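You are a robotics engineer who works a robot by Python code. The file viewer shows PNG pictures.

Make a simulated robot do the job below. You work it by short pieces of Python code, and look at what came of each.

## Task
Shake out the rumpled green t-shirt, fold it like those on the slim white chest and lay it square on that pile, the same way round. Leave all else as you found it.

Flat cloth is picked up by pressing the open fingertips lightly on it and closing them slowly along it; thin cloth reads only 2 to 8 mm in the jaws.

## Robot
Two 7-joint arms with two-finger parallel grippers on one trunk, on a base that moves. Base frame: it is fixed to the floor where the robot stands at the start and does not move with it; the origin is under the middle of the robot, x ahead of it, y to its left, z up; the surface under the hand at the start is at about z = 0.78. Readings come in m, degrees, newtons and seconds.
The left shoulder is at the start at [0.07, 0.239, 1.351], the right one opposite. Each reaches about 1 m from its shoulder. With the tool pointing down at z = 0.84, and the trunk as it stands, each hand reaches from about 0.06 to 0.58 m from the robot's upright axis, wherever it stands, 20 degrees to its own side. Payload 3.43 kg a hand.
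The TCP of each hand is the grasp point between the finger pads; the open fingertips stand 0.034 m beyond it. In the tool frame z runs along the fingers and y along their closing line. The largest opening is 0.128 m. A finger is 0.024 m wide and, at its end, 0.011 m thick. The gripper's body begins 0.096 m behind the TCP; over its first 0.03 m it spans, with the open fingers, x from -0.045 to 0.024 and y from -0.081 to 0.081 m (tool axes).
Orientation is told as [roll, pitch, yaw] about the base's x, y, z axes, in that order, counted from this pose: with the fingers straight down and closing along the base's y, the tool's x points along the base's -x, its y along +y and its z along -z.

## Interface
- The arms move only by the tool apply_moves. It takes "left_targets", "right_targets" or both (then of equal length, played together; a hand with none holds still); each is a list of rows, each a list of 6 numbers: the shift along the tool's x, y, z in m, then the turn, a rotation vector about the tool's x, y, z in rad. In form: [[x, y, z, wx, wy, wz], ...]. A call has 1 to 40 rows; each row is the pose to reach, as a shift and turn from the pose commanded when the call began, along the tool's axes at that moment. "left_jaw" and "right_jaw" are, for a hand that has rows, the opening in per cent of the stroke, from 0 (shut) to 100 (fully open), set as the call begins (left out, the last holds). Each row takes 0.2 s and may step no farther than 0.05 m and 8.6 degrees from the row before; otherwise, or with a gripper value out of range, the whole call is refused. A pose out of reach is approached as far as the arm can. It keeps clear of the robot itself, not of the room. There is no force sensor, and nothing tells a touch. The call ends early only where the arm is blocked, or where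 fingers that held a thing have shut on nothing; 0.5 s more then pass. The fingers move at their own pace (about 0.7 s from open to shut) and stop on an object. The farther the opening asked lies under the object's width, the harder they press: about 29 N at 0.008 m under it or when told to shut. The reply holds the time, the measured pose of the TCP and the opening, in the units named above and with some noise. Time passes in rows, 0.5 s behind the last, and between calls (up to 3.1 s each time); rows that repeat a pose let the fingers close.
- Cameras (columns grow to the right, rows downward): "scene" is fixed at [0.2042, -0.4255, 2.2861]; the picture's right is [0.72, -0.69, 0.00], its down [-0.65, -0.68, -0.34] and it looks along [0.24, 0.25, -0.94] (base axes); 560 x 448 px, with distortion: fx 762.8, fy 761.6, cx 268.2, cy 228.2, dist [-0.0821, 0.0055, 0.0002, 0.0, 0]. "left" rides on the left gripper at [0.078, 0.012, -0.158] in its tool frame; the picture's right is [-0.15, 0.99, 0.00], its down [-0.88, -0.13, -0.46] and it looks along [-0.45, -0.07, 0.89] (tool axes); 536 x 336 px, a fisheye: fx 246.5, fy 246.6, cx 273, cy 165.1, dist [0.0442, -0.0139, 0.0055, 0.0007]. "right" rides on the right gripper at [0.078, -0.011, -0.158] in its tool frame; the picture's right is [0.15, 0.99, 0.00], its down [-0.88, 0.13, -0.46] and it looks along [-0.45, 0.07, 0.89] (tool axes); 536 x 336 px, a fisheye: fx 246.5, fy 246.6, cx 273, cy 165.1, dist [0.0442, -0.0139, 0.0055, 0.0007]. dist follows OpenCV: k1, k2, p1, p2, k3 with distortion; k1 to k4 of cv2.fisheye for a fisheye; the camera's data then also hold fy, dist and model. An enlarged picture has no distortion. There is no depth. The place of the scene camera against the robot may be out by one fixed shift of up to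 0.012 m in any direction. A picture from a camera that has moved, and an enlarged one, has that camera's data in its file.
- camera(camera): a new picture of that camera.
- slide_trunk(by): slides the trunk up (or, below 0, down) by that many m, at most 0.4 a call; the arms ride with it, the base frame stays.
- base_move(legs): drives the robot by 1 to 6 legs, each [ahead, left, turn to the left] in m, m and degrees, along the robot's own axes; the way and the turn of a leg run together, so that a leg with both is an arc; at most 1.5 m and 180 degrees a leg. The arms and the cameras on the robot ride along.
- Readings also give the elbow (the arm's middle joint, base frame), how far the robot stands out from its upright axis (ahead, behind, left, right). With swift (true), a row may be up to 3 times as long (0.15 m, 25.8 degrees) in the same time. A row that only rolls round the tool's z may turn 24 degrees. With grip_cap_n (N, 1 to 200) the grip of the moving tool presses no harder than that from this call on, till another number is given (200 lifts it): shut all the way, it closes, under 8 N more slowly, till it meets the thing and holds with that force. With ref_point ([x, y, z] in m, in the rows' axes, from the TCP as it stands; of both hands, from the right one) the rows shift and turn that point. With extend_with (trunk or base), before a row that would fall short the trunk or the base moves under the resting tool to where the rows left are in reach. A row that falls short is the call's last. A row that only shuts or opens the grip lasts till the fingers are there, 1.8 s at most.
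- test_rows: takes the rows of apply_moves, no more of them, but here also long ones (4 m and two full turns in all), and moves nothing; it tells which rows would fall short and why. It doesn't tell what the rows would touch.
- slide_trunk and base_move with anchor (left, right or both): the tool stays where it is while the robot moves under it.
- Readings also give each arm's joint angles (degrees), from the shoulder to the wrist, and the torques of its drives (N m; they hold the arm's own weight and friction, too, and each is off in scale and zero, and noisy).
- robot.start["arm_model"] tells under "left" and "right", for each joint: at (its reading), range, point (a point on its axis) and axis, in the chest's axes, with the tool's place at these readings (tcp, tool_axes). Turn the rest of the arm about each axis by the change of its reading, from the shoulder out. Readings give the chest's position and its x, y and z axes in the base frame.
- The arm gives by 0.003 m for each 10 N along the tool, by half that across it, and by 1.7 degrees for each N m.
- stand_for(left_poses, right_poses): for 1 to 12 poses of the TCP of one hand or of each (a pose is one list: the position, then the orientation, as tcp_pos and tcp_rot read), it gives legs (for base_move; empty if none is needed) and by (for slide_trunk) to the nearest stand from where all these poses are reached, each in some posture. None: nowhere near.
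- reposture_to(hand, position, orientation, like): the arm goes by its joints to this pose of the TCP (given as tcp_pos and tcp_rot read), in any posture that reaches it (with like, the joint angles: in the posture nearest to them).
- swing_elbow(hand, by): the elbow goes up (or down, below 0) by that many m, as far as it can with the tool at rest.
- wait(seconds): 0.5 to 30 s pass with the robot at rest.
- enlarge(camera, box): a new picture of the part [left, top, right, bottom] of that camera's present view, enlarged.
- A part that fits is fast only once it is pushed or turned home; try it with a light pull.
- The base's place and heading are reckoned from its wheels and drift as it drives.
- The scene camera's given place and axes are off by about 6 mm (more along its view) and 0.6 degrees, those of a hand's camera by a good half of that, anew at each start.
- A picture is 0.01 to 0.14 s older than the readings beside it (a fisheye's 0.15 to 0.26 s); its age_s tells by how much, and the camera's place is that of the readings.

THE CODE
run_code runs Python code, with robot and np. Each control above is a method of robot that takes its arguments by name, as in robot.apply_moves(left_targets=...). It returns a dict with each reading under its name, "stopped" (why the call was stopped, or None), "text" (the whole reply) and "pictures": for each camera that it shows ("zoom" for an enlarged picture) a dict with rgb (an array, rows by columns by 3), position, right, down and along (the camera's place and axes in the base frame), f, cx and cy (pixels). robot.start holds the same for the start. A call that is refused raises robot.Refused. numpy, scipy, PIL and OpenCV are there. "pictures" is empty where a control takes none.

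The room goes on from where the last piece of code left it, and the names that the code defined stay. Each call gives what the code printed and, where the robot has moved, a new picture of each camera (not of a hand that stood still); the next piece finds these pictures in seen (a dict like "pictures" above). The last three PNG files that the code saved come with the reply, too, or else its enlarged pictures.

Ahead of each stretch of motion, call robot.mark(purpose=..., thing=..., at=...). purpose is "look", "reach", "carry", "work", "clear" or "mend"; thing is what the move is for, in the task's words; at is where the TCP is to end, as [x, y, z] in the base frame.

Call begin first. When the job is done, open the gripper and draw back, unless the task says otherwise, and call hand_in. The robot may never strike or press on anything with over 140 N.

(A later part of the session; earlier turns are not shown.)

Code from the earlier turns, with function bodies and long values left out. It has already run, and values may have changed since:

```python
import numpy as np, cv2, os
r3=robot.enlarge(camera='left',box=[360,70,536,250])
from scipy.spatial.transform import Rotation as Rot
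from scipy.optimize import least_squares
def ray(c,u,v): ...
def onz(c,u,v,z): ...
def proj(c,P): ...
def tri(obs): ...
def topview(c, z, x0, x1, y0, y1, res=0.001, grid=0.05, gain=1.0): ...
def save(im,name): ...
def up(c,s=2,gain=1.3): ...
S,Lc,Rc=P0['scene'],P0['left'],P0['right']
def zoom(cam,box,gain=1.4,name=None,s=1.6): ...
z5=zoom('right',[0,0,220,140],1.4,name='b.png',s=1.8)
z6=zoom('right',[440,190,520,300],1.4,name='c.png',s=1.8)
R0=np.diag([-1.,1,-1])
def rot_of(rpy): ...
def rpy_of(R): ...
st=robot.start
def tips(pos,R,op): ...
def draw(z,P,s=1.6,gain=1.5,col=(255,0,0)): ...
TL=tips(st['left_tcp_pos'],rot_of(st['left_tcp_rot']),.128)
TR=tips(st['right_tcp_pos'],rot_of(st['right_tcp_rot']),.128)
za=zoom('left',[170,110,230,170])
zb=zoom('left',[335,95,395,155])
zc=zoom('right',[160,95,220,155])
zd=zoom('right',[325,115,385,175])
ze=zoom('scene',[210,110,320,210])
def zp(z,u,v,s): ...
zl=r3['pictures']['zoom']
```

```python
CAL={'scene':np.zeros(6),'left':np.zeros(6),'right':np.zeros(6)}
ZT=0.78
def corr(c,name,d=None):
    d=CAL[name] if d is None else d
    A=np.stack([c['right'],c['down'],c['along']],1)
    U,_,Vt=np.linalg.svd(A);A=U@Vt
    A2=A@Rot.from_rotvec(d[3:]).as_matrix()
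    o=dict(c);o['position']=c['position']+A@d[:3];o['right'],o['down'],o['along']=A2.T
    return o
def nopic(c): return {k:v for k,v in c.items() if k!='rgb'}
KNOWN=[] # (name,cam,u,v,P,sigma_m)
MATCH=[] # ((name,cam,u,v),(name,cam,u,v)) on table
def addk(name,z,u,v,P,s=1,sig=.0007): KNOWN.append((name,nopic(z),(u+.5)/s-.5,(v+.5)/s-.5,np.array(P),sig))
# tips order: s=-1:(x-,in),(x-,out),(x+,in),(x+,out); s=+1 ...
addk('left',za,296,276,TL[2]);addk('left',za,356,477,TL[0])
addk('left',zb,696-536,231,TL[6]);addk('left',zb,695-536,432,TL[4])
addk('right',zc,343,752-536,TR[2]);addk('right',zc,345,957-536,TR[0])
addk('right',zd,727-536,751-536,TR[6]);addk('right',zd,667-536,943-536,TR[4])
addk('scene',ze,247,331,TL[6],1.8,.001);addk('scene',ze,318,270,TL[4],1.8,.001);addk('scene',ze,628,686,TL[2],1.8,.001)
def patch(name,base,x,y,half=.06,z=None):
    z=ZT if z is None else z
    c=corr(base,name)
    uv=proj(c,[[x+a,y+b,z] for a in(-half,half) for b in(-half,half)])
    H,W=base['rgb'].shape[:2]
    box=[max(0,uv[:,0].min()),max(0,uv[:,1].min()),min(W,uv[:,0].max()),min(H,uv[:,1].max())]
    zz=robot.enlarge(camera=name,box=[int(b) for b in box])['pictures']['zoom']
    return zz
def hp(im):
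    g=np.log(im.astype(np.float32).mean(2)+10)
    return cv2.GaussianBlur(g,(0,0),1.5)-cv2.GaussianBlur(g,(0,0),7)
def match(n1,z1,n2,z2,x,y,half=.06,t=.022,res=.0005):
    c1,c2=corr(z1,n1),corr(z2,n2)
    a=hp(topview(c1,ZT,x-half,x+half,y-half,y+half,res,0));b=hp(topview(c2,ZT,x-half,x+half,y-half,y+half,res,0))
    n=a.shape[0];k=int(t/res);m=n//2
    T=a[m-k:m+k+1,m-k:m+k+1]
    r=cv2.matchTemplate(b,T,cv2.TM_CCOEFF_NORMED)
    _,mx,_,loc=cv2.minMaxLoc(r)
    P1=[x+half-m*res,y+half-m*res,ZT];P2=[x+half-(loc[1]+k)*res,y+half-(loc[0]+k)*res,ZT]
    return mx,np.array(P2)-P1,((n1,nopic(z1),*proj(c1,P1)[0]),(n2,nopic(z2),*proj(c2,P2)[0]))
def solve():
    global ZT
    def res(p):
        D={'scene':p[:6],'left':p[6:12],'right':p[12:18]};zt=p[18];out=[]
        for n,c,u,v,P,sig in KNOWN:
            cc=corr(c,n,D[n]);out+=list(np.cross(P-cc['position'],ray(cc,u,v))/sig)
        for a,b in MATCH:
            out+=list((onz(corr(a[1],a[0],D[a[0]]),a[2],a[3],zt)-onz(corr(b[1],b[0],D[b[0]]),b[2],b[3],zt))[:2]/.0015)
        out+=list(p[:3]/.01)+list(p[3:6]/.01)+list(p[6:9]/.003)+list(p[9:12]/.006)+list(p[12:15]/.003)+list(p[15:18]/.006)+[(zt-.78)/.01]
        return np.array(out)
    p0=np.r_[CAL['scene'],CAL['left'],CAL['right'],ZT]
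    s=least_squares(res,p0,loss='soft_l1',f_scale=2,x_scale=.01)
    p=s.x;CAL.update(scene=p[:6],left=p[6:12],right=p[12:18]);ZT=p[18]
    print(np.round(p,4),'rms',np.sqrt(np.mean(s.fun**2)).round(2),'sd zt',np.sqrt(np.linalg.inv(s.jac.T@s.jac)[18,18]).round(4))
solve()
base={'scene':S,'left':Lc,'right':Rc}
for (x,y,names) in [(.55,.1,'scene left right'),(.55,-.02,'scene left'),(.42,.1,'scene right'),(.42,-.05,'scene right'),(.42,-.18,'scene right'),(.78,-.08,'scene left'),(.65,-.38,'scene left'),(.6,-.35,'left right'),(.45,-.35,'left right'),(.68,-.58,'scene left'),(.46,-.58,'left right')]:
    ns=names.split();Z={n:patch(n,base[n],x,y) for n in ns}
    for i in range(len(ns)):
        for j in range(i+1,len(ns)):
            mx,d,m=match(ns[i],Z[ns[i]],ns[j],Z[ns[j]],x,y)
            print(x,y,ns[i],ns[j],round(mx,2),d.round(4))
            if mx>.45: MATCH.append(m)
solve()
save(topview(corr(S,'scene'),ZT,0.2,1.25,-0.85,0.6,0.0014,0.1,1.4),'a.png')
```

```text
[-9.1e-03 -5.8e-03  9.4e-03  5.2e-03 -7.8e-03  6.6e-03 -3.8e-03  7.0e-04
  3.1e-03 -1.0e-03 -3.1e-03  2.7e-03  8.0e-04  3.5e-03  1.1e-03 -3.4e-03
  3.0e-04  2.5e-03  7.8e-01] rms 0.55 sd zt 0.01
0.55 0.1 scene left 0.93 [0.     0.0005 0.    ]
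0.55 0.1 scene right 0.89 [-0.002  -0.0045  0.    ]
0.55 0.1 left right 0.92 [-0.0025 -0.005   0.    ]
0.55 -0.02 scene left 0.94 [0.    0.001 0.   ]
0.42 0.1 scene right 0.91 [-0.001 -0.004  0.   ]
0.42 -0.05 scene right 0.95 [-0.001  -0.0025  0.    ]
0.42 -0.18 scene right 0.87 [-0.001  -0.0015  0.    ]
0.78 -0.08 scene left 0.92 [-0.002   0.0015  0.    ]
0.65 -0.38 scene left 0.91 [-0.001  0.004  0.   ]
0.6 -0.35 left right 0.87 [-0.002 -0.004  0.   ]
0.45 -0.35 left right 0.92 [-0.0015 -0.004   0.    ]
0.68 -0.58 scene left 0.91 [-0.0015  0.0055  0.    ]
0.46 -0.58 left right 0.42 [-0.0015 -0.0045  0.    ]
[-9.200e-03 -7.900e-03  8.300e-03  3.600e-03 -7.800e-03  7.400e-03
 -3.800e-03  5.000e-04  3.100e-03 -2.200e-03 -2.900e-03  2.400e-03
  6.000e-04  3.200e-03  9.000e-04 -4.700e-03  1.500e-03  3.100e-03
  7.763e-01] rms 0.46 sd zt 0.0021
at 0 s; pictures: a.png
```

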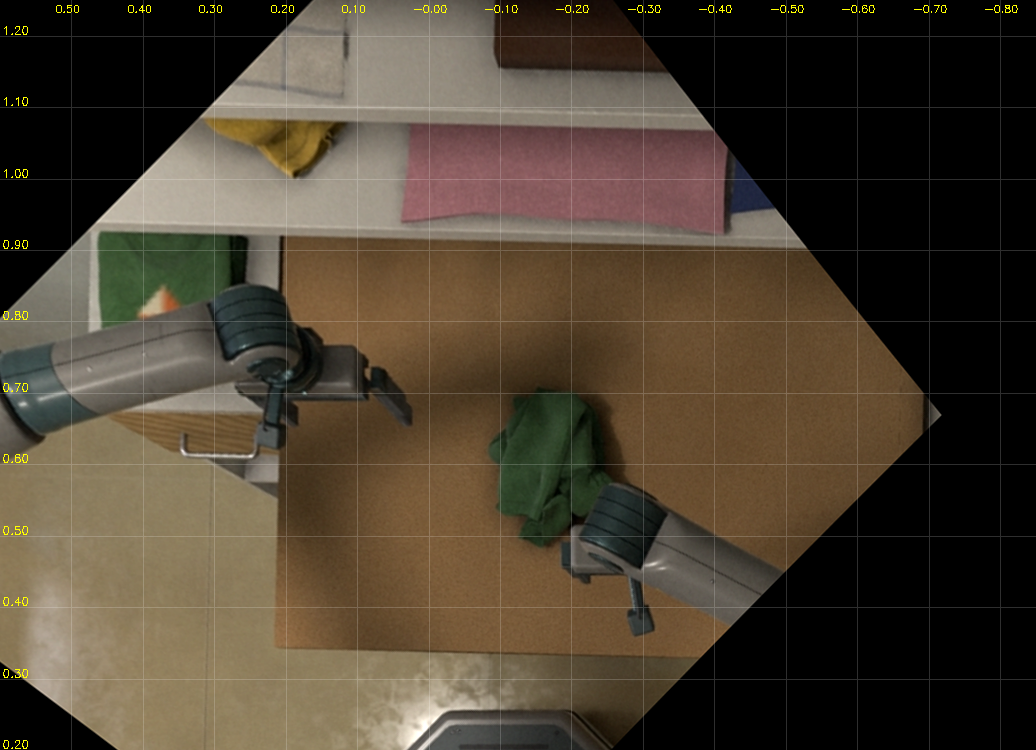

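```python
def zbox(name,P,pad=0,cam=None):
    c=robot.camera(camera=name)['pictures'][name] if cam is None else cam
    uv=proj(corr(c,name),P);H,W=c['rgb'].shape[:2]
    box=[max(0,uv[:,0].min()-pad),max(0,uv[:,1].min()-pad),min(W,uv[:,0].max()+pad),min(H,uv[:,1].max()+pad)]
    return corr(robot.enlarge(camera=name,box=[int(b) for b in box])['pictures']['zoom'],name)
def around(name,p,r,n=1):
    P=[np.array(p)+r*np.array(d) for d in [(1,0,0),(-1,0,0),(0,1,0),(0,-1,0),(0,0,1),(0,0,-1)]]
    c=robot.camera(camera=name)['pictures'][name]
    zs=[zbox(name,P,0,c) for _ in range(n)]
    z=zs[0]
    if n>1: z['rgb']=np.mean([q['rgb'] for q in zs],0).astype(np.uint8)
    return z
def sweep(c1,c2,x0,x1,y0,y1,zs,res=.0006,win=6):
    best=None;sc=[]
    for z in zs:
        a=hp(topview(c1,z,x0,x1,y0,y1,res,0));b=hp(topview(c2,z,x0,x1,y0,y1,res,0))
        a=np.clip(a,-.04,.04);b=np.clip(b,-.04,.04)
        G=lambda q:cv2.GaussianBlur(q,(0,0),win)
        sc.append(G(a*b)/np.sqrt(G(a*a)*G(b*b)+1e-12))
    sc=np.array(sc);return np.array(zs)[sc.argmax(0)],sc.max(0)
p=[.54,-.16,.81]
zs_=around('scene',p,.085,4);zl_=around('left',p,.085,4);zr_=around('right',p,.085,4)
save(up(zs_,1.8,2),'a.png');save(up(zl_,1.8,1.8),'b.png')
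H,Q=sweep(zs_,zl_,.47,.62,-.24,-.09,np.arange(.775,.86,.001),win=8)
col=cv2.applyColorMap(((H-.775)/.085*255).astype(np.uint8),cv2.COLORMAP_JET)[:,:,::-1].copy();col[Q<.45]=0
tv=topview(zs_,.815,.47,.62,-.24,-.09,.0006,0,2)
save(cv2.resize(np.hstack([tv,col]),None,fx=2.2,fy=2.2),'c.png')
for x in np.arange(.61,.48,-.01):
    print('%.2f'%x,' '.join(('%3d'%((H[int((.62-x)/.0006),int((-.09-y)/.0006)]-ZT)*1000) if Q[int((.62-x)/.0006),int((-.09-y)/.0006)]>.45 else '  .') for y in np.arange(-.10,-.235,-.01)))
```

```text
0.61   .   .   .  15  13   .  53   .  50  64  82   .   .   .
0.60   .   .  18  15  54   .  59  66  66  73   .   .   .   .
0.59   .  24  21  64   .  56  59  66   .   .   .   .   .   .
0.58  -1  27   .   .   .  57  60  48  71  67  67  66   .   .
0.57   1   .   .   .  51  56  59   .  71  67   .   .   .   .
0.56   6  40  46  46  48  49  51  69  69  66  34  34  52   .
0.55   6  41  42  41  40  41  69  68   .  33  65  49  51   .
0.54  11  47  37  36  35  36  69  65  41  59  51  50  50  10
0.53   .   .  32  30  31  65  68  62  22  22   .  76  76  30
0.52   0   0   0  27  47  40  59   .  22  17  39   .  75  68
0.51   0   0   0   1  47  16  16   0   4  46  82   .   .  70
0.50   .   0   0   3  80  16  53   4   2  30  82  82  72  72
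0.49   .  68   0   0  39   1  54   5   4  82   .  74  73  73
at 0 s; pictures: a.png, b.png, c.png
```

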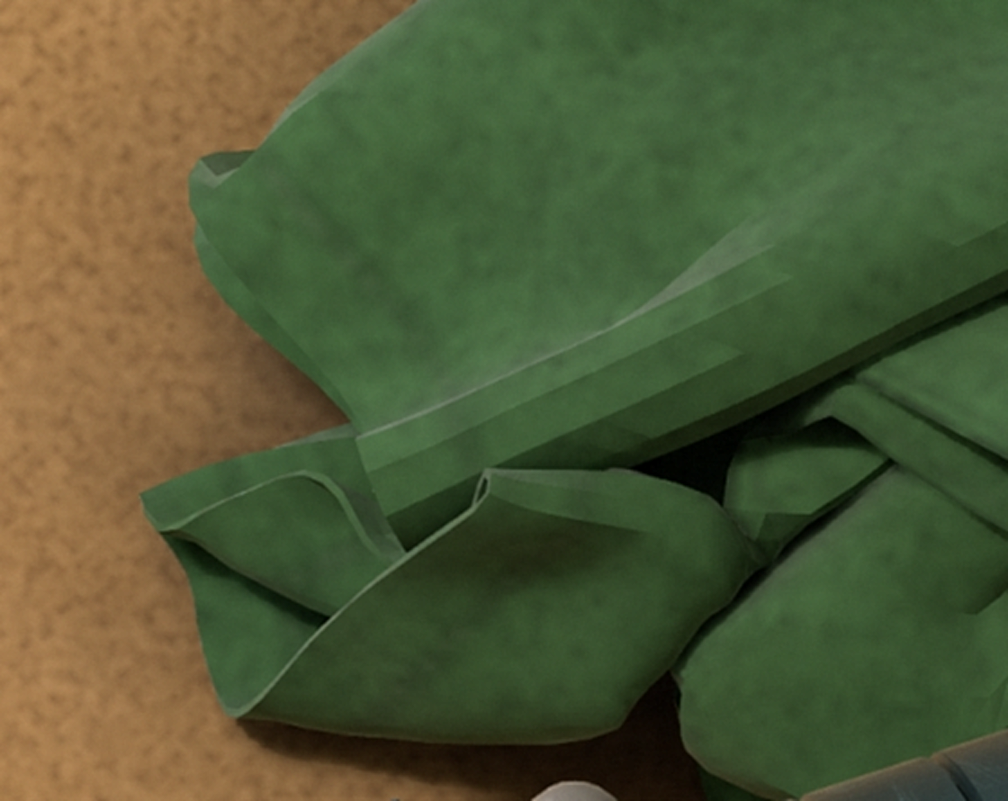

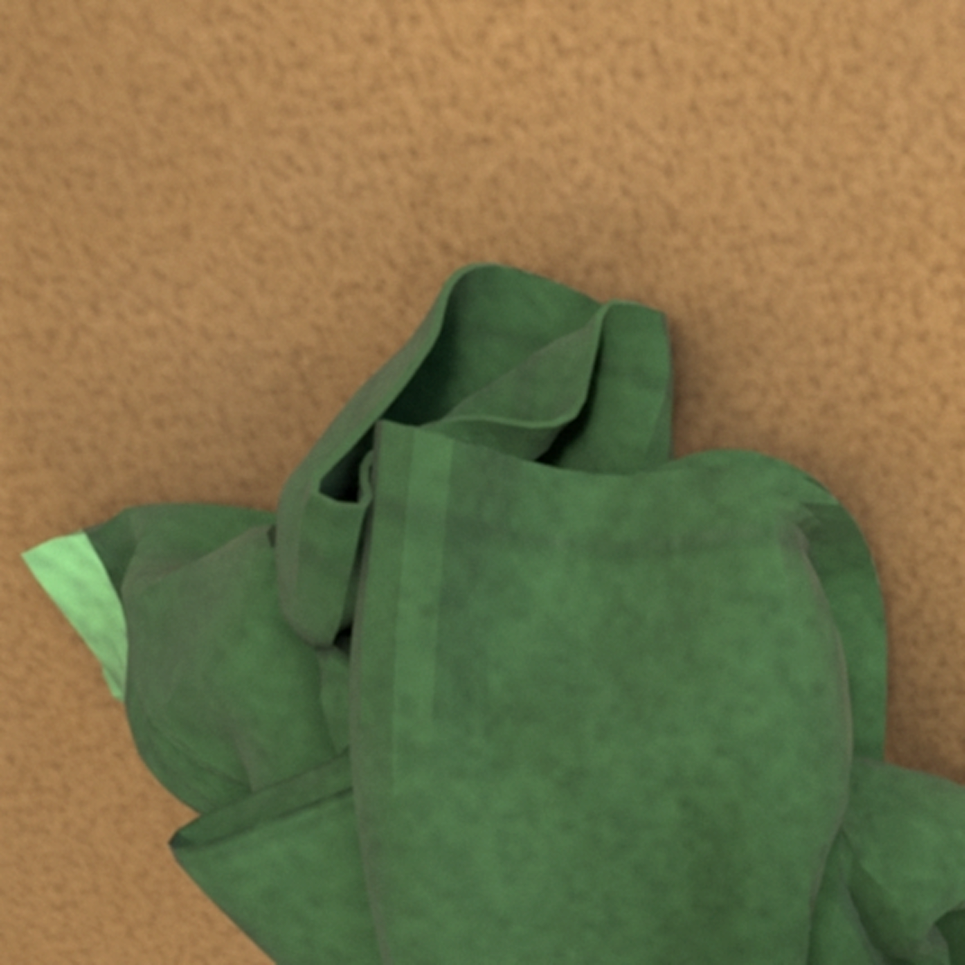

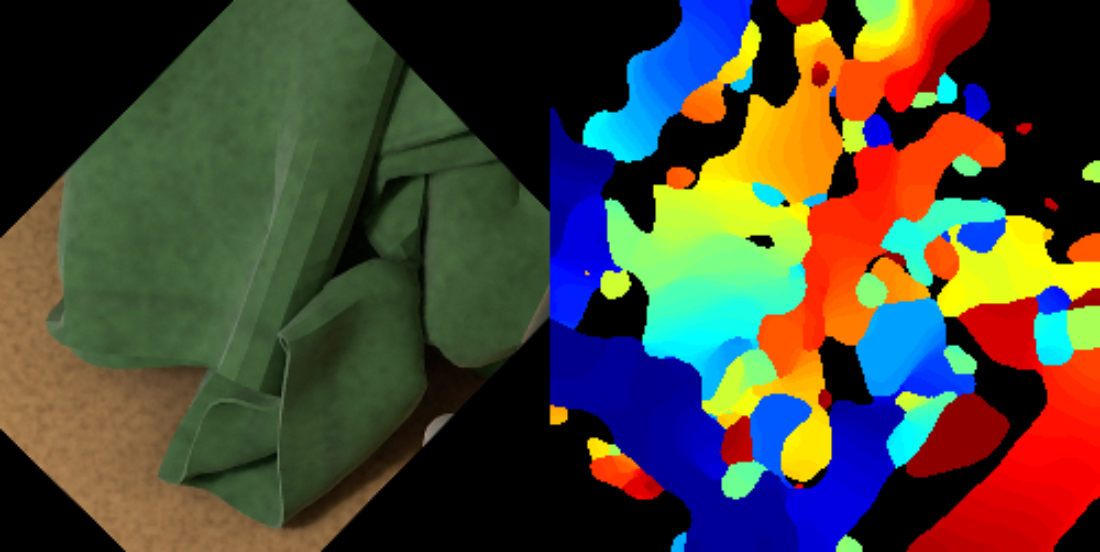

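```python
from scipy.spatial.transform import Slerp
from scipy.interpolate import PchipInterpolator
def Rz(a):return Rot.from_euler('z',a,degrees=True).as_matrix()
def Rx(a):return Rot.from_euler('x',a,degrees=True).as_matrix()
def Ry(a):return Rot.from_euler('y',a,degrees=True).as_matrix()
def ori(yaw=0,fwd=0,side=0):
    # yaw about vertical, then lean: fwd>0 fingers point toward +x, side>0 fingers point toward +y
    return Ry(-fwd)@Rx(side)@Rz(yaw)@R0
CMD={h:(np.array(st[h+'_tcp_pos']),rot_of(st[h+'_tcp_rot'])) for h in('left','right')}
LAST=dict(st)
def rows_of(h,poses):
    p0,Q=CMD[h]
    return [list(map(float,np.r_[Q.T@(np.array(p)-p0),Rot.from_matrix(Q.T@R).as_rotvec()])) for p,R in poses]
def test(L=None,R=None):
    kw={}
    if L:kw['left_targets']=rows_of('left',L)
    if R:kw['right_targets']=rows_of('right',R)
    return robot.test_rows(**kw)
r=robot.camera(camera='scene');print(r.keys(),r['text'])
print(test(R=[([.55,-.17,.9],ori(-20)),([.55,-.17,.83],ori(-20)),([.45,-.1,1.1],ori(-60,0,30)),([.45,-.1,1.35],ori(-90,0,70))]))
for x in (.6,.7,.75,.8):
    print(x,test(R=[([x,-.2,.81],ori(-90))])['text'])
```

```text
dict_keys(['stopped', 'text', 'taken', 'pictures']) taken
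{'stopped': None, 'text': 'every row is in reach', 'every row is in reach': '', 'pictures': {}}
0.6 every row is in reach
0.7 every row is in reach
0.75 every row is in reach
0.8 right hand would fall short: row 1 (row 1: the arm is stretched; short by 0.023 m and 5.0 degrees; the last pose is in reach with the trunk moved by -0.1 m; with extend_with the robot looks for a place from which the rows are in reach)
at 0 s; pictures: scene
```

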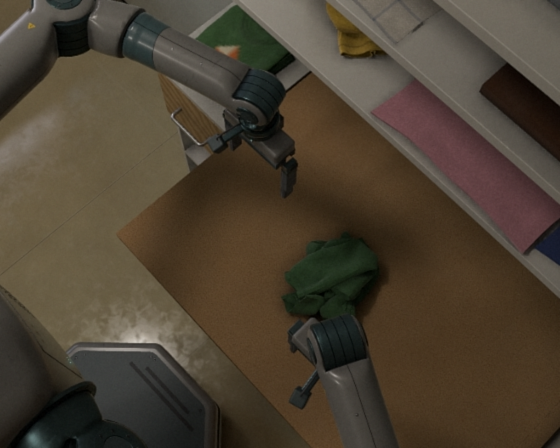

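```python
def smooth(t): return t*t*(3-2*t)
def path(h,wps,v=.035,w=7.0,start=None):
    """dense smooth path through waypoints; returns function of s in 0..1 and needed rows"""
    P=[(CMD[h] if start is None else start)]+[(np.array(p,float),R) for p,R in wps]
    d=[max(np.linalg.norm(b[0]-a[0])/v,np.degrees(Rot.from_matrix(a[1].T@b[1]).magnitude())/w,1e-3) for a,b in zip(P,P[1:])]
    t=np.r_[0,np.cumsum(d)];T=t[-1];t=t/T
    fp=PchipInterpolator(t,np.array([p for p,_ in P]));fr=Slerp(t,Rot.from_matrix([R for _,R in P]))
    return (lambda s:(fp(s),fr(min(max(s,0),1)).as_matrix())),T
def ease(n):
    w=np.ones(n)
    if n>=4: w[0]=w[-1]=.55
    return np.cumsum(w)/w.sum()
def okrows(h,poses,k=1):
    pr=CMD[h]
    for p,R in poses:
        if np.linalg.norm(p-pr[0])>.0495*k or np.degrees(Rot.from_matrix(pr[1].T@R).magnitude())>8.5*k: return False
        pr=(p,R)
    return True
def plan(L=None,R=None,v=.035,w=7.0):
    F={h:path(h,wp,v,w) for h,wp in(('left',L),('right',R)) if wp}
    n=max(1,int(np.ceil(max(T for _,T in F.values()))))
    while True:
        out={h:[f(s) for s in ease(n)] for h,(f,_) in F.items()}
        if all(okrows(h,o) for h,o in out.items()): return out
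        n+=1
def report(r):
    for h in('left','right'):
        if h+'_tcp_pos' in r:
            e=np.array(r[h+'_tcp_pos'])-CMD[h][0];a=np.degrees(Rot.from_matrix(CMD[h][1].T@rot_of(r[h+'_tcp_rot'])).magnitude())
            print(h,r[h+'_tcp_pos'],r[h+'_tcp_rot'],'open',r[h+'_opening'],'err',(e*1000).round(1),round(a,1),'elbow',r[h+'_elbow'],'q',r[h+'_joint angles'],'tq',r[h+'_joint torques'])
    print('t',r.get('clock'),'stopped',r['stopped'],'out',r.get('stands out'),'chest',r.get('chest position'),'base',r.get('robot x, y, heading'))
def resync(r,hs=('left','right')):
    for h in hs: CMD[h]=(np.array(r[h+'_tcp_pos']),rot_of(r[h+'_tcp_rot']))
def play(out,lj=None,rj=None,quiet=False,**kw):
    global LAST
    n=len(next(iter(out.values())))
    for i in range(0,n,40):
        a={h+'_targets':rows_of(h,o[i:i+40]) for h,o in out.items()}
        if lj is not None:a['left_jaw']=float(min(100,lj/.128*100))
        if rj is not None:a['right_jaw']=float(min(100,rj/.128*100))
        r=robot.apply_moves(**a,**kw);LAST.update(r)
        for h,o in out.items():CMD[h]=o[i:i+40][-1]
        bad=r['stopped'] is not None or 'short' in r['text']
        if bad: print('!!',r['text']);break
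    if not quiet or bad: report(r)
    if bad: resync(r,out.keys()); raise RuntimeError('stopped')
    return r
def go(L=None,R=None,lj=None,rj=None,v=.035,w=7.0,check=True,**kw):
    out=plan(L,R,v,w)
    if check:
        k=int(np.ceil(len(next(iter(out.values())))/40))
        t=test(out.get('left',[])[::-1][::k][::-1],out.get('right',[])[::-1][::k][::-1])
        if 'every row' not in t['text']: raise RuntimeError(t['text'])
    return play(out,lj,rj,**kw)
def hold(hs,n=1,**kw): return play({h:[CMD[h]]*n for h in hs},**kw)
robot.mark(purpose='reach',thing='hem corner of the green t-shirt',at=[.548,-.17,.9])
r=go(L=[([.46,.16,1.0],ori(90,0,-65))],R=[([.50,-.22,.97],ori(-13)),([.548,-.17,.9],ori(-20))],rj=.045,lj=.06)
print(r['text'])
```

```text
left [0.4586, 0.1606, 1.001] [0.0, 65.1, 90.1] open 0.0607 err [-1.4  0.6  1. ] 0.1 elbow [0.222, 0.606, 1.185] q [39.4, 62.5, -66.7, 114.2, 125.4, -40.0, 102.0] tq [17.83, 14.01, 7.62, 6.27, 0.77, 0.5, -0.44]
right [0.547, -0.1687, 0.9012] [-0.1, 0.2, -20.0] open 0.0455 err [-1.   1.3  1.2] 0.2 elbow [0.361, -0.453, 1.117] q [49.2, 33.8, -65.9, 104.8, -122.3, 96.8, -98.1] tq [20.96, 3.62, 9.74, 4.66, -0.07, 0.13, -0.21]
t 4.7 stopped None out [0.6, 0.3, 0.69, 0.53] chest [0.0047, 0.0009, 1.3501] base [-0.0041, -0.0004, 0.2]
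clock: 4.7
left_tcp_pos: [0.4586, 0.1606, 1.001]
left_tcp_rot: [0.0, 65.1, 90.1]
left_opening: 0.0607
left_joint angles: [39.4, 62.5, -66.7, 114.2, 125.4, -40.0, 102.0]
left_joint torques: [17.83, 14.01, 7.62, 6.27, 0.77, 0.5, -0.44]
left_elbow: [0.222, 0.606, 1.185]
right_tcp_pos: [0.547, -0.1687, 0.9012]
right_tcp_rot: [-0.1, 0.2, -20.0]
right_opening: 0.0455
right_joint angles: [49.2, 33.8, -65.9, 104.8, -122.3, 96.8, -98.1]
right_joint torques: [20.96, 3.62, 9.74, 4.66, -0.07, 0.13, -0.21]
right_elbow: [0.361, -0.453, 1.117]
left joints allow a turn about the tool's z of: [290.0, -100.0]
right joints allow a turn about the tool's z of: [280.0, -80.0]
trunk travel left (down, up): [-0.831, 0.109]
robot x, y, heading: [-0.0041, -0.0004, 0.2]
stands out: [0.6, 0.3, 0.69, 0.53]
chest position: [0.0047, 0.0009, 1.3501]
chest axes: [[1.0, 0.0, -0.0035], [0.0, 1.0, -0.0007], [0.0035, 0.0007, 1.0]]
at 5 s; pictures: scene, right, left
```

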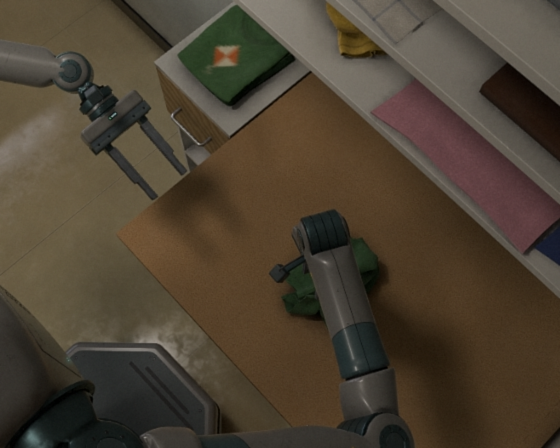

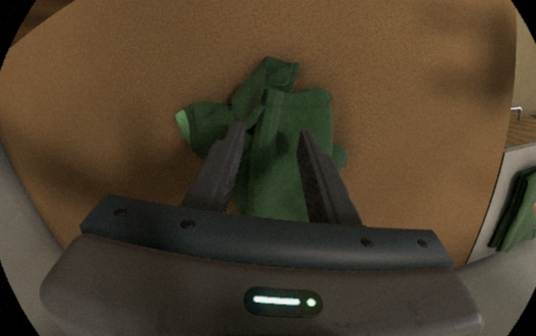

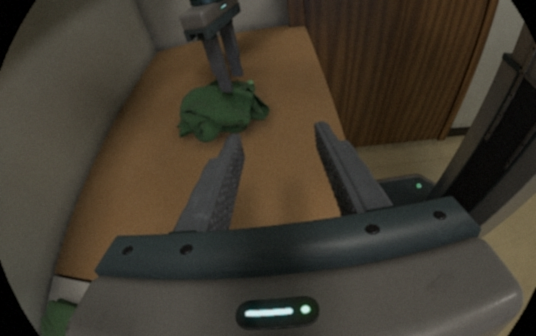

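```python
zp_=around('scene',[.84,.37,.79],.17,4);save(up(zp_,1.8,1.7),'a.png')
zr_=around('right',[.54,-.165,.815],.07,3);save(up(zr_,1.8,1.8),'b.png')
zl_=around('left',[.54,-.165,.83],.09,3);save(up(zl_,1.8,1.8),'c.png')
```

```text
at 5 s; pictures: a.png, b.png, c.png
```

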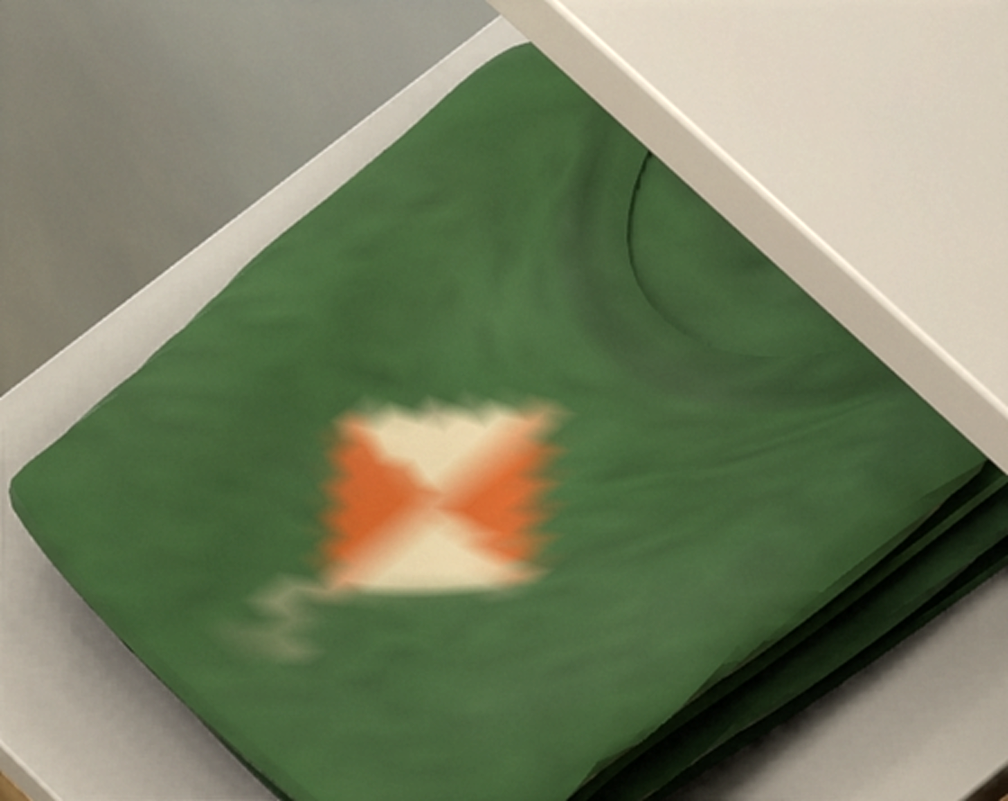

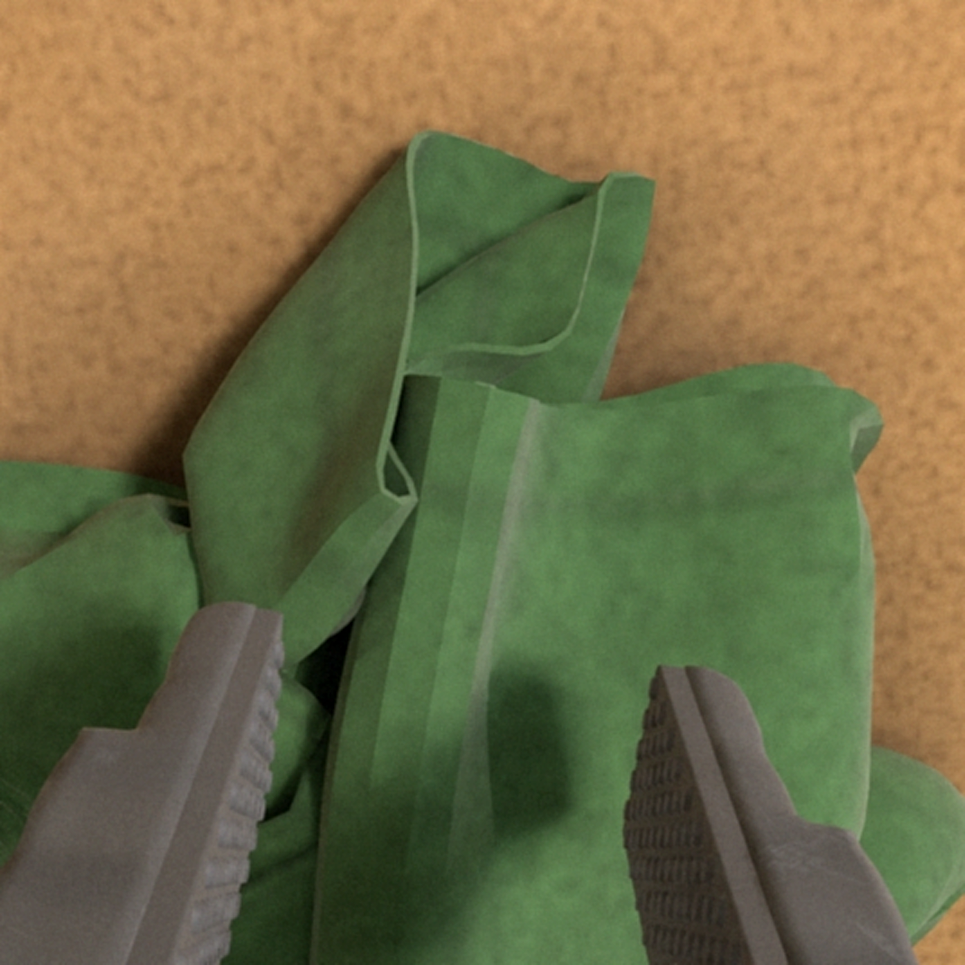

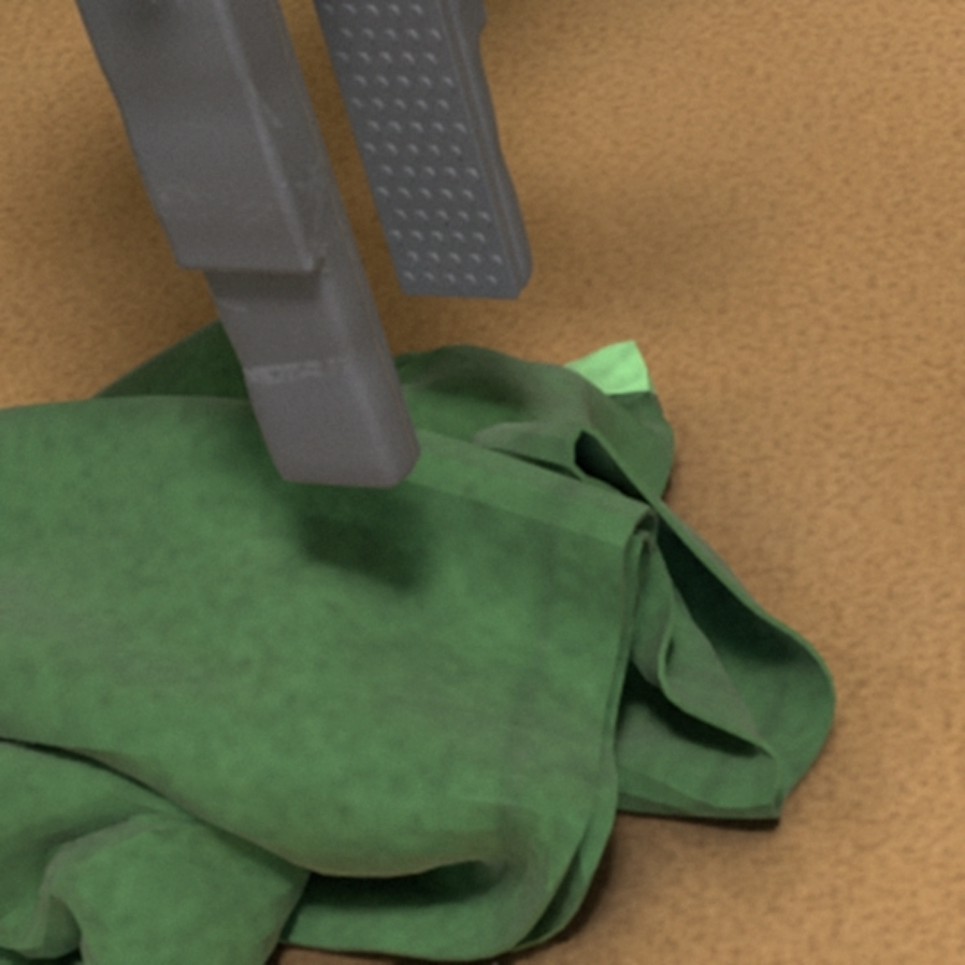

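```python
print(tri([zp(zl_,645,508,1.8),zp(zr_,490,385,1.8)]))
z=around('left',[.522,-.16,.805],.035,6);save(up(z,1.8,2.2),'a.png')
z=around('left',[.6,-.14,.80],.13,4);save(up(z,1.8,2),'b.png')
z=around('right',[.53,-.26,.80],.05,4);save(up(z,1.8,1.8),'c.png')
```

```text
(array([ 0.5105, -0.1576,  0.8402]), array([0.0012, 0.0012]))
at 5 s; pictures: a.png, b.png, c.png
```

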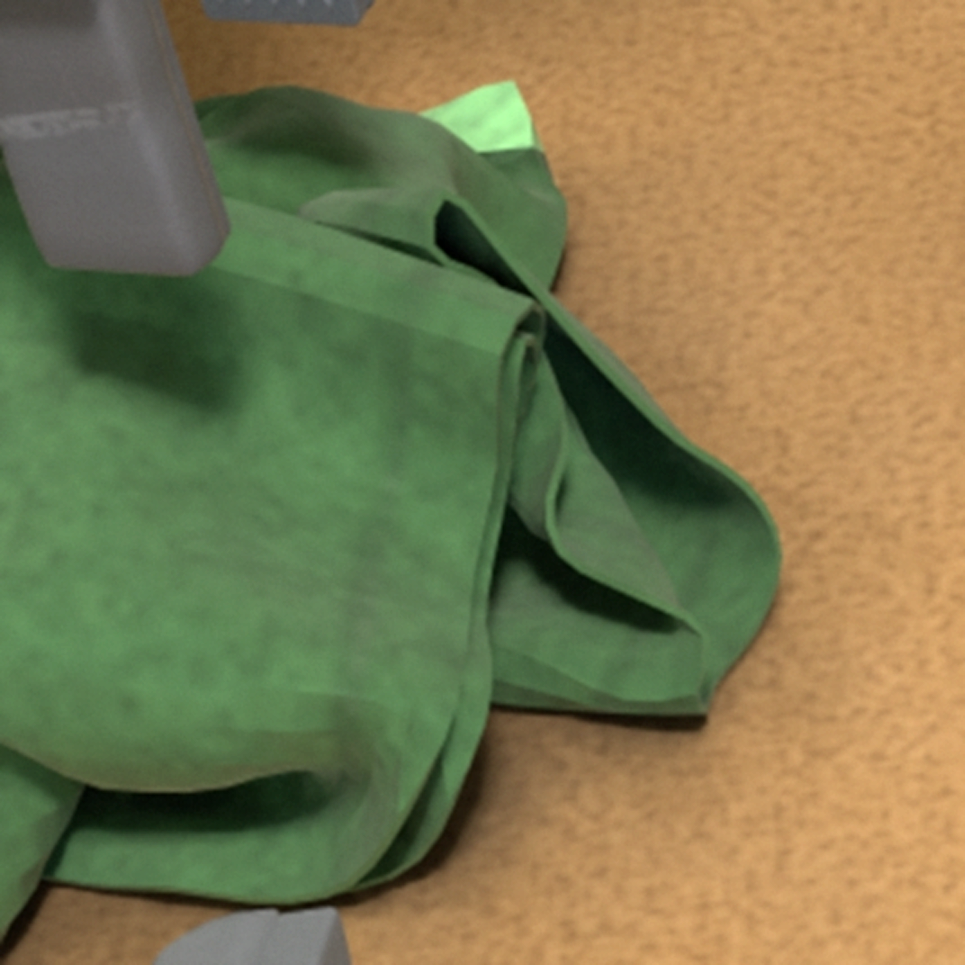

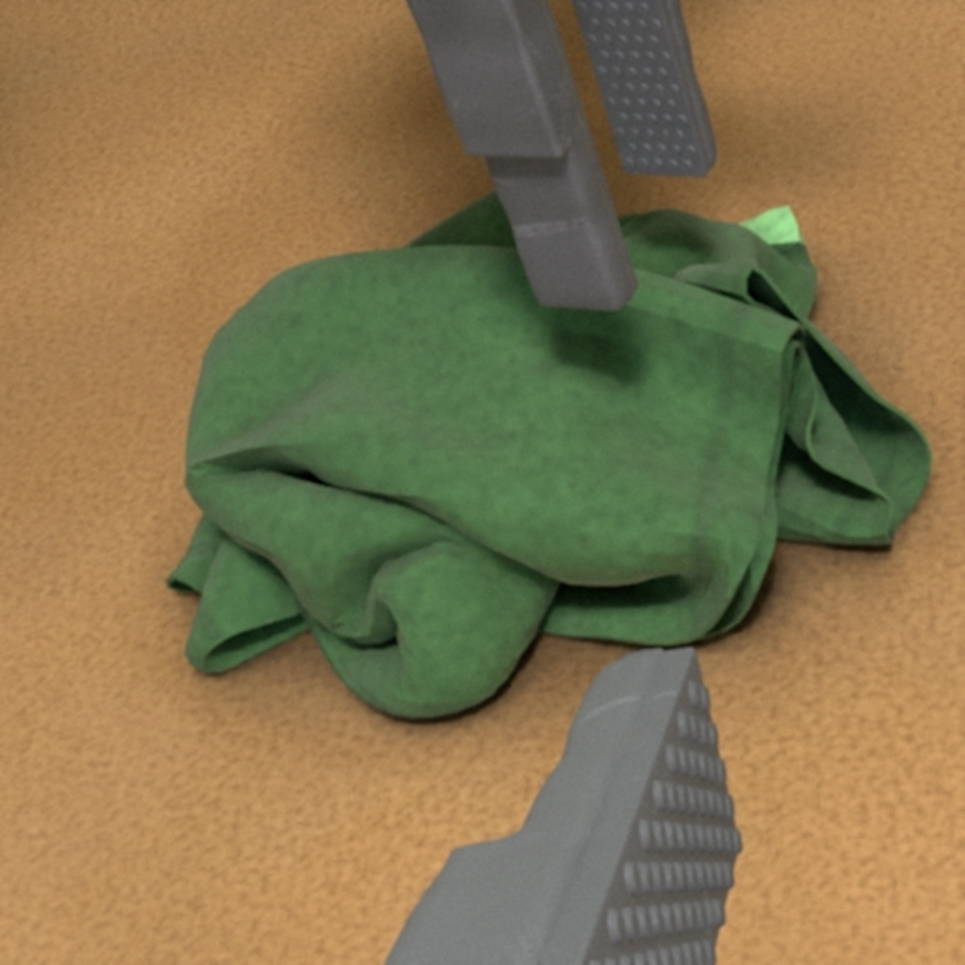

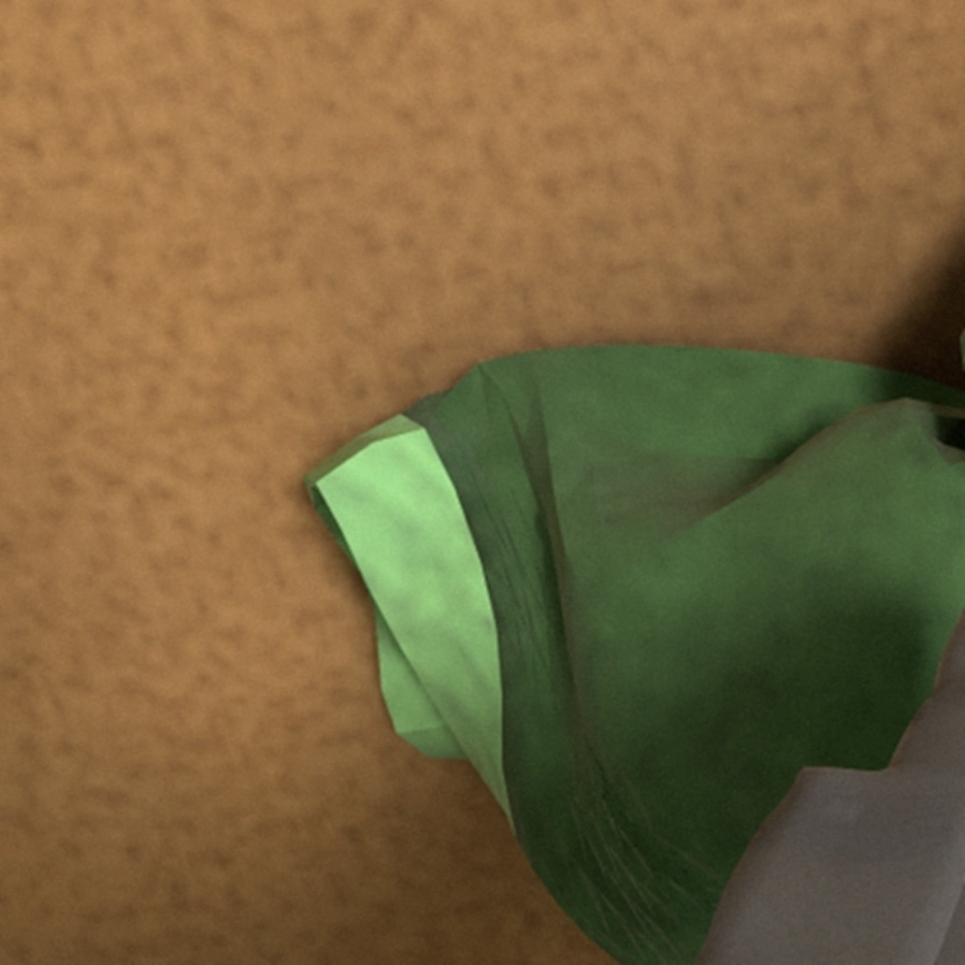

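```python
print('sleeve top',tri([zp(zl_,583,430,1.8),zp(zr_,390,492,1.8)]))
print('sleeve top2',tri([zp(zl_,577,465,1.8),zp(zr_,414,497,1.8)]))
print('sleeve tip',tri([zp(zl_,780,820,1.8),zp(zr_,654,180,1.8)]))
print('seam band',tri([zp(zl_,623,545,1.8),zp(zr_,540,402,1.8)]))
print('ridge scene',tri([zp(zs_,367,470,1.8),zp(zr_,490,385,1.8)]),tri([zp(zs_,393,515,1.8),zp(zr_,440,378,1.8)]),tri([zp(zs_,357,438,1.8),zp(zr_,538,402,1.8)]))
print('sleeve scene',tri([zp(zs_,487,472,1.8),zp(zr_,414,497,1.8)]))
print('ridge far',tri([zp(zs_,790,277,1.8),zp(zr_,405,880,1.8)]))
```

```text
sleeve top (array([ 0.52  , -0.1727,  0.8484]), array([0.0008, 0.0008]))
sleeve top2 (array([ 0.5224, -0.1702,  0.8429]), array([0.0009, 0.0009]))
sleeve tip (array([ 0.4951, -0.1282,  0.7868]), array([0.001, 0.001]))
seam band (array([ 0.5149, -0.1516,  0.8372]), array([0.0008, 0.0008]))
ridge scene (array([ 0.5118, -0.1576,  0.8383]), array([0.0002, 0.0002])) (array([ 0.5106, -0.1641,  0.8336]), array([0., 0.])) (array([ 0.5164, -0.1517,  0.8299]), array([0.0006, 0.0006]))
sleeve scene (array([ 0.5234, -0.1704,  0.8413]), array([0.0003, 0.0003]))
ridge far (array([ 0.5721, -0.1824,  0.8552]), array([0.0005, 0.0005]))
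at 5 s; pictures: none, as the robot has not moved
```

```python
robot.mark(purpose='reach',thing='hem corner of the green t-shirt',at=[.539,-.166,.861])
r=go(R=[([.5395,-.167,.880],ori(-20)),([.5395,-.167,.860],ori(-20))],rj=.032,v=.015)
r=hold(['right'],1,rj=0)
z=around('left',[.53,-.16,.83],.06,3);save(up(z,1.5,2),'a.png')
z=around('right',[.53,-.16,.83],.05,3);save(up(z,1.5,1.8),'b.png')
```

```text
left [0.4584, 0.1607, 1.0009] [0.0, 65.1, 90.2] open 0.0607 err [-1.6  0.7  0.9] 0.2 elbow [0.222, 0.606, 1.185] q [39.4, 62.5, -66.7, 114.2, 125.4, -40.0, 102.0] tq [18.54, 13.38, 7.47, 5.42, 0.89, 0.49, -0.51]
right [0.5383, -0.1661, 0.8613] [-0.2, 0.2, -20.0] open 0.0326 err [-1.2  0.9  1.3] 0.3 elbow [0.35, -0.449, 1.102] q [46.5, 33.3, -68.0, 102.6, -125.3, 93.0, -98.7] tq [19.96, 3.82, 8.77, 5.15, -0.16, -0.04, -0.16]
t 5.8 stopped None out [0.59, 0.3, 0.69, 0.53] chest [0.0046, 0.001, 1.3501] base [-0.0041, -0.0004, 0.2]
left [0.4584, 0.1607, 1.0008] [0.1, 65.1, 90.2] open 0.0607 err [-1.6  0.7  0.8] 0.2 elbow [0.222, 0.606, 1.185] q [39.3, 62.5, -66.7, 114.2, 125.4, -40.0, 102.0] tq [18.64, 13.66, 8.03, 5.67, 0.91, 0.49, -0.46]
right [0.538, -0.166, 0.8616] [-0.3, -0.3, -20.0] open 0.0044 err [-1.5  1.   1.6] 0.4 elbow [0.35, -0.449, 1.102] q [46.5, 33.3, -68.1, 103.0, -125.8, 93.0, -98.3] tq [20.35, 3.39, 9.07, 4.65, -0.11, 0.07, -0.17]
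t 11.0 stopped None out [0.59, 0.3, 0.69, 0.53] chest [0.0046, 0.001, 1.3501] base [-0.0041, -0.0004, 0.2]
at 11 s; pictures: scene, right, a.png, b.png
```

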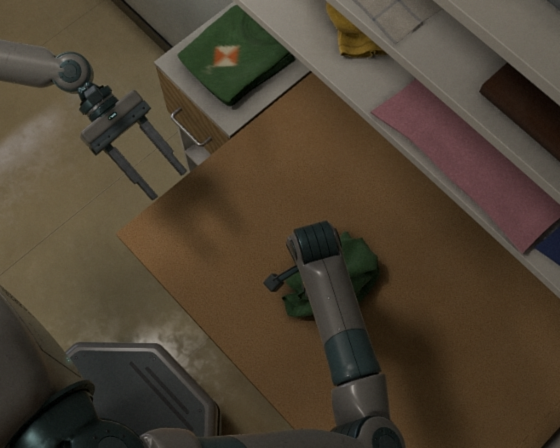

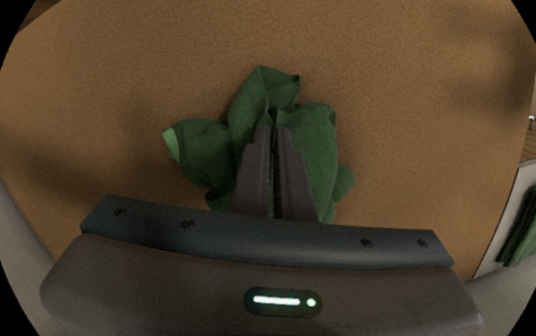

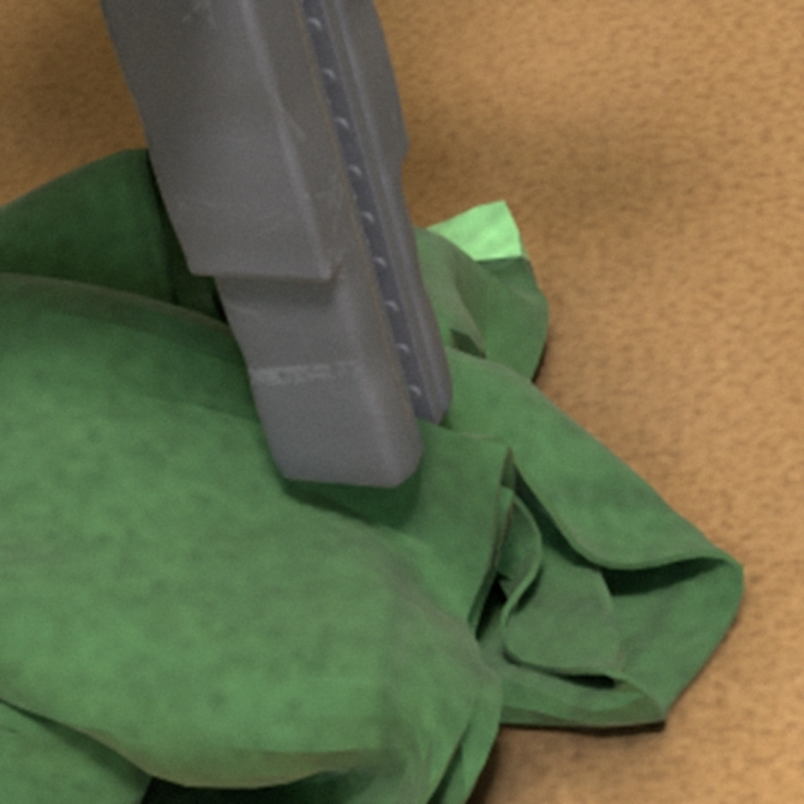

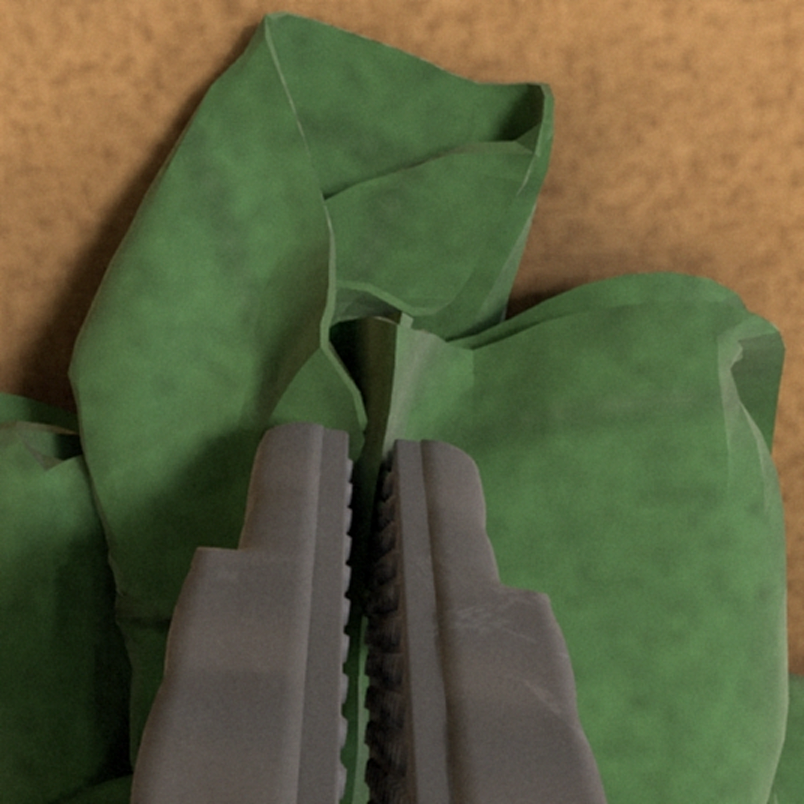

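```python
robot.mark(purpose='work',thing='green t-shirt: lift it by the hem corner',at=[.47,-.14,1.38])
r=go(R=[([.535,-.167,.93],ori(-22,0,3)),([.51,-.16,1.12],ori(-55,0,35)),([.47,-.14,1.38],ori(-85,0,72))],v=.03)
```

```text
left [0.4585, 0.1603, 1.0008] [0.1, 65.1, 90.2] open 0.0607 err [-1.5  0.3  0.8] 0.2 elbow [0.222, 0.605, 1.186] q [39.3, 62.5, -66.7, 114.0, 125.4, -40.0, 101.9] tq [18.71, 12.77, 7.71, 5.38, 0.85, 0.48, -0.49]
right [0.4685, -0.1387, 1.3813] [15.5, 71.1, -73.5] open 0.0044 err [-1.5  1.3  1.3] 0.4 elbow [0.335, -0.543, 1.202] q [54.7, 46.5, -18.3, 123.6, -60.3, 71.6, -24.0] tq [17.8, 6.7, 8.34, 0.01, 0.33, -1.11, -0.15]
t 15.2 stopped None out [0.54, 0.3, 0.69, 0.63] chest [0.0045, 0.0003, 1.3509] base [-0.0041, -0.0004, 0.2]
at 15 s; pictures: scene, right
```

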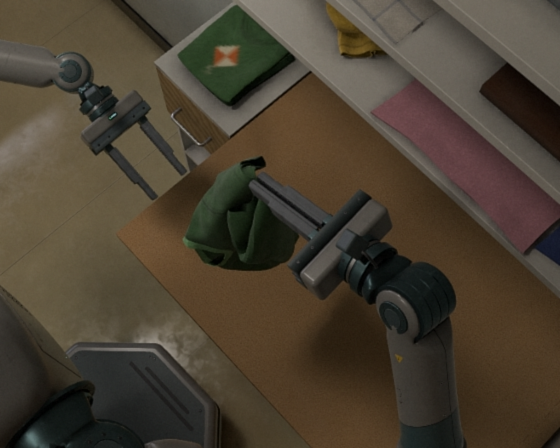

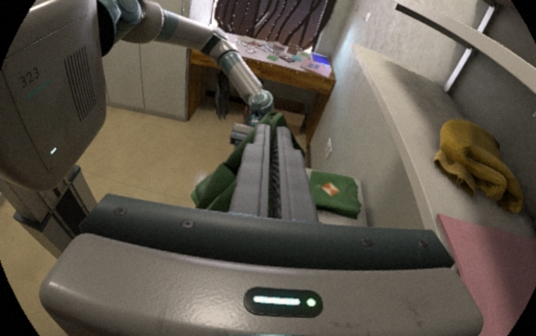

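```python
def cam(n): return corr(robot.camera(camera=n)['pictures'][n],n)
cl=cam('left');cr=cam('right');cs=cam('scene')
save(up(cl,2,1.5),'a.png')
z=corr(zoom('scene',[175,145,315,280]),'scene');save(up(z,1.7,1.9),'b.png');zsA=z
save(up(cr,2,1.3),'c.png')
crA=cr
print('pink corner',tri([(cs,371,112),(cr,437,214)]))
```

```text
pink corner (array([ 0.6628, -0.1304,  1.3424]), array([0.0018, 0.0018]))
at 20 s; pictures: a.png, b.png, c.png
```

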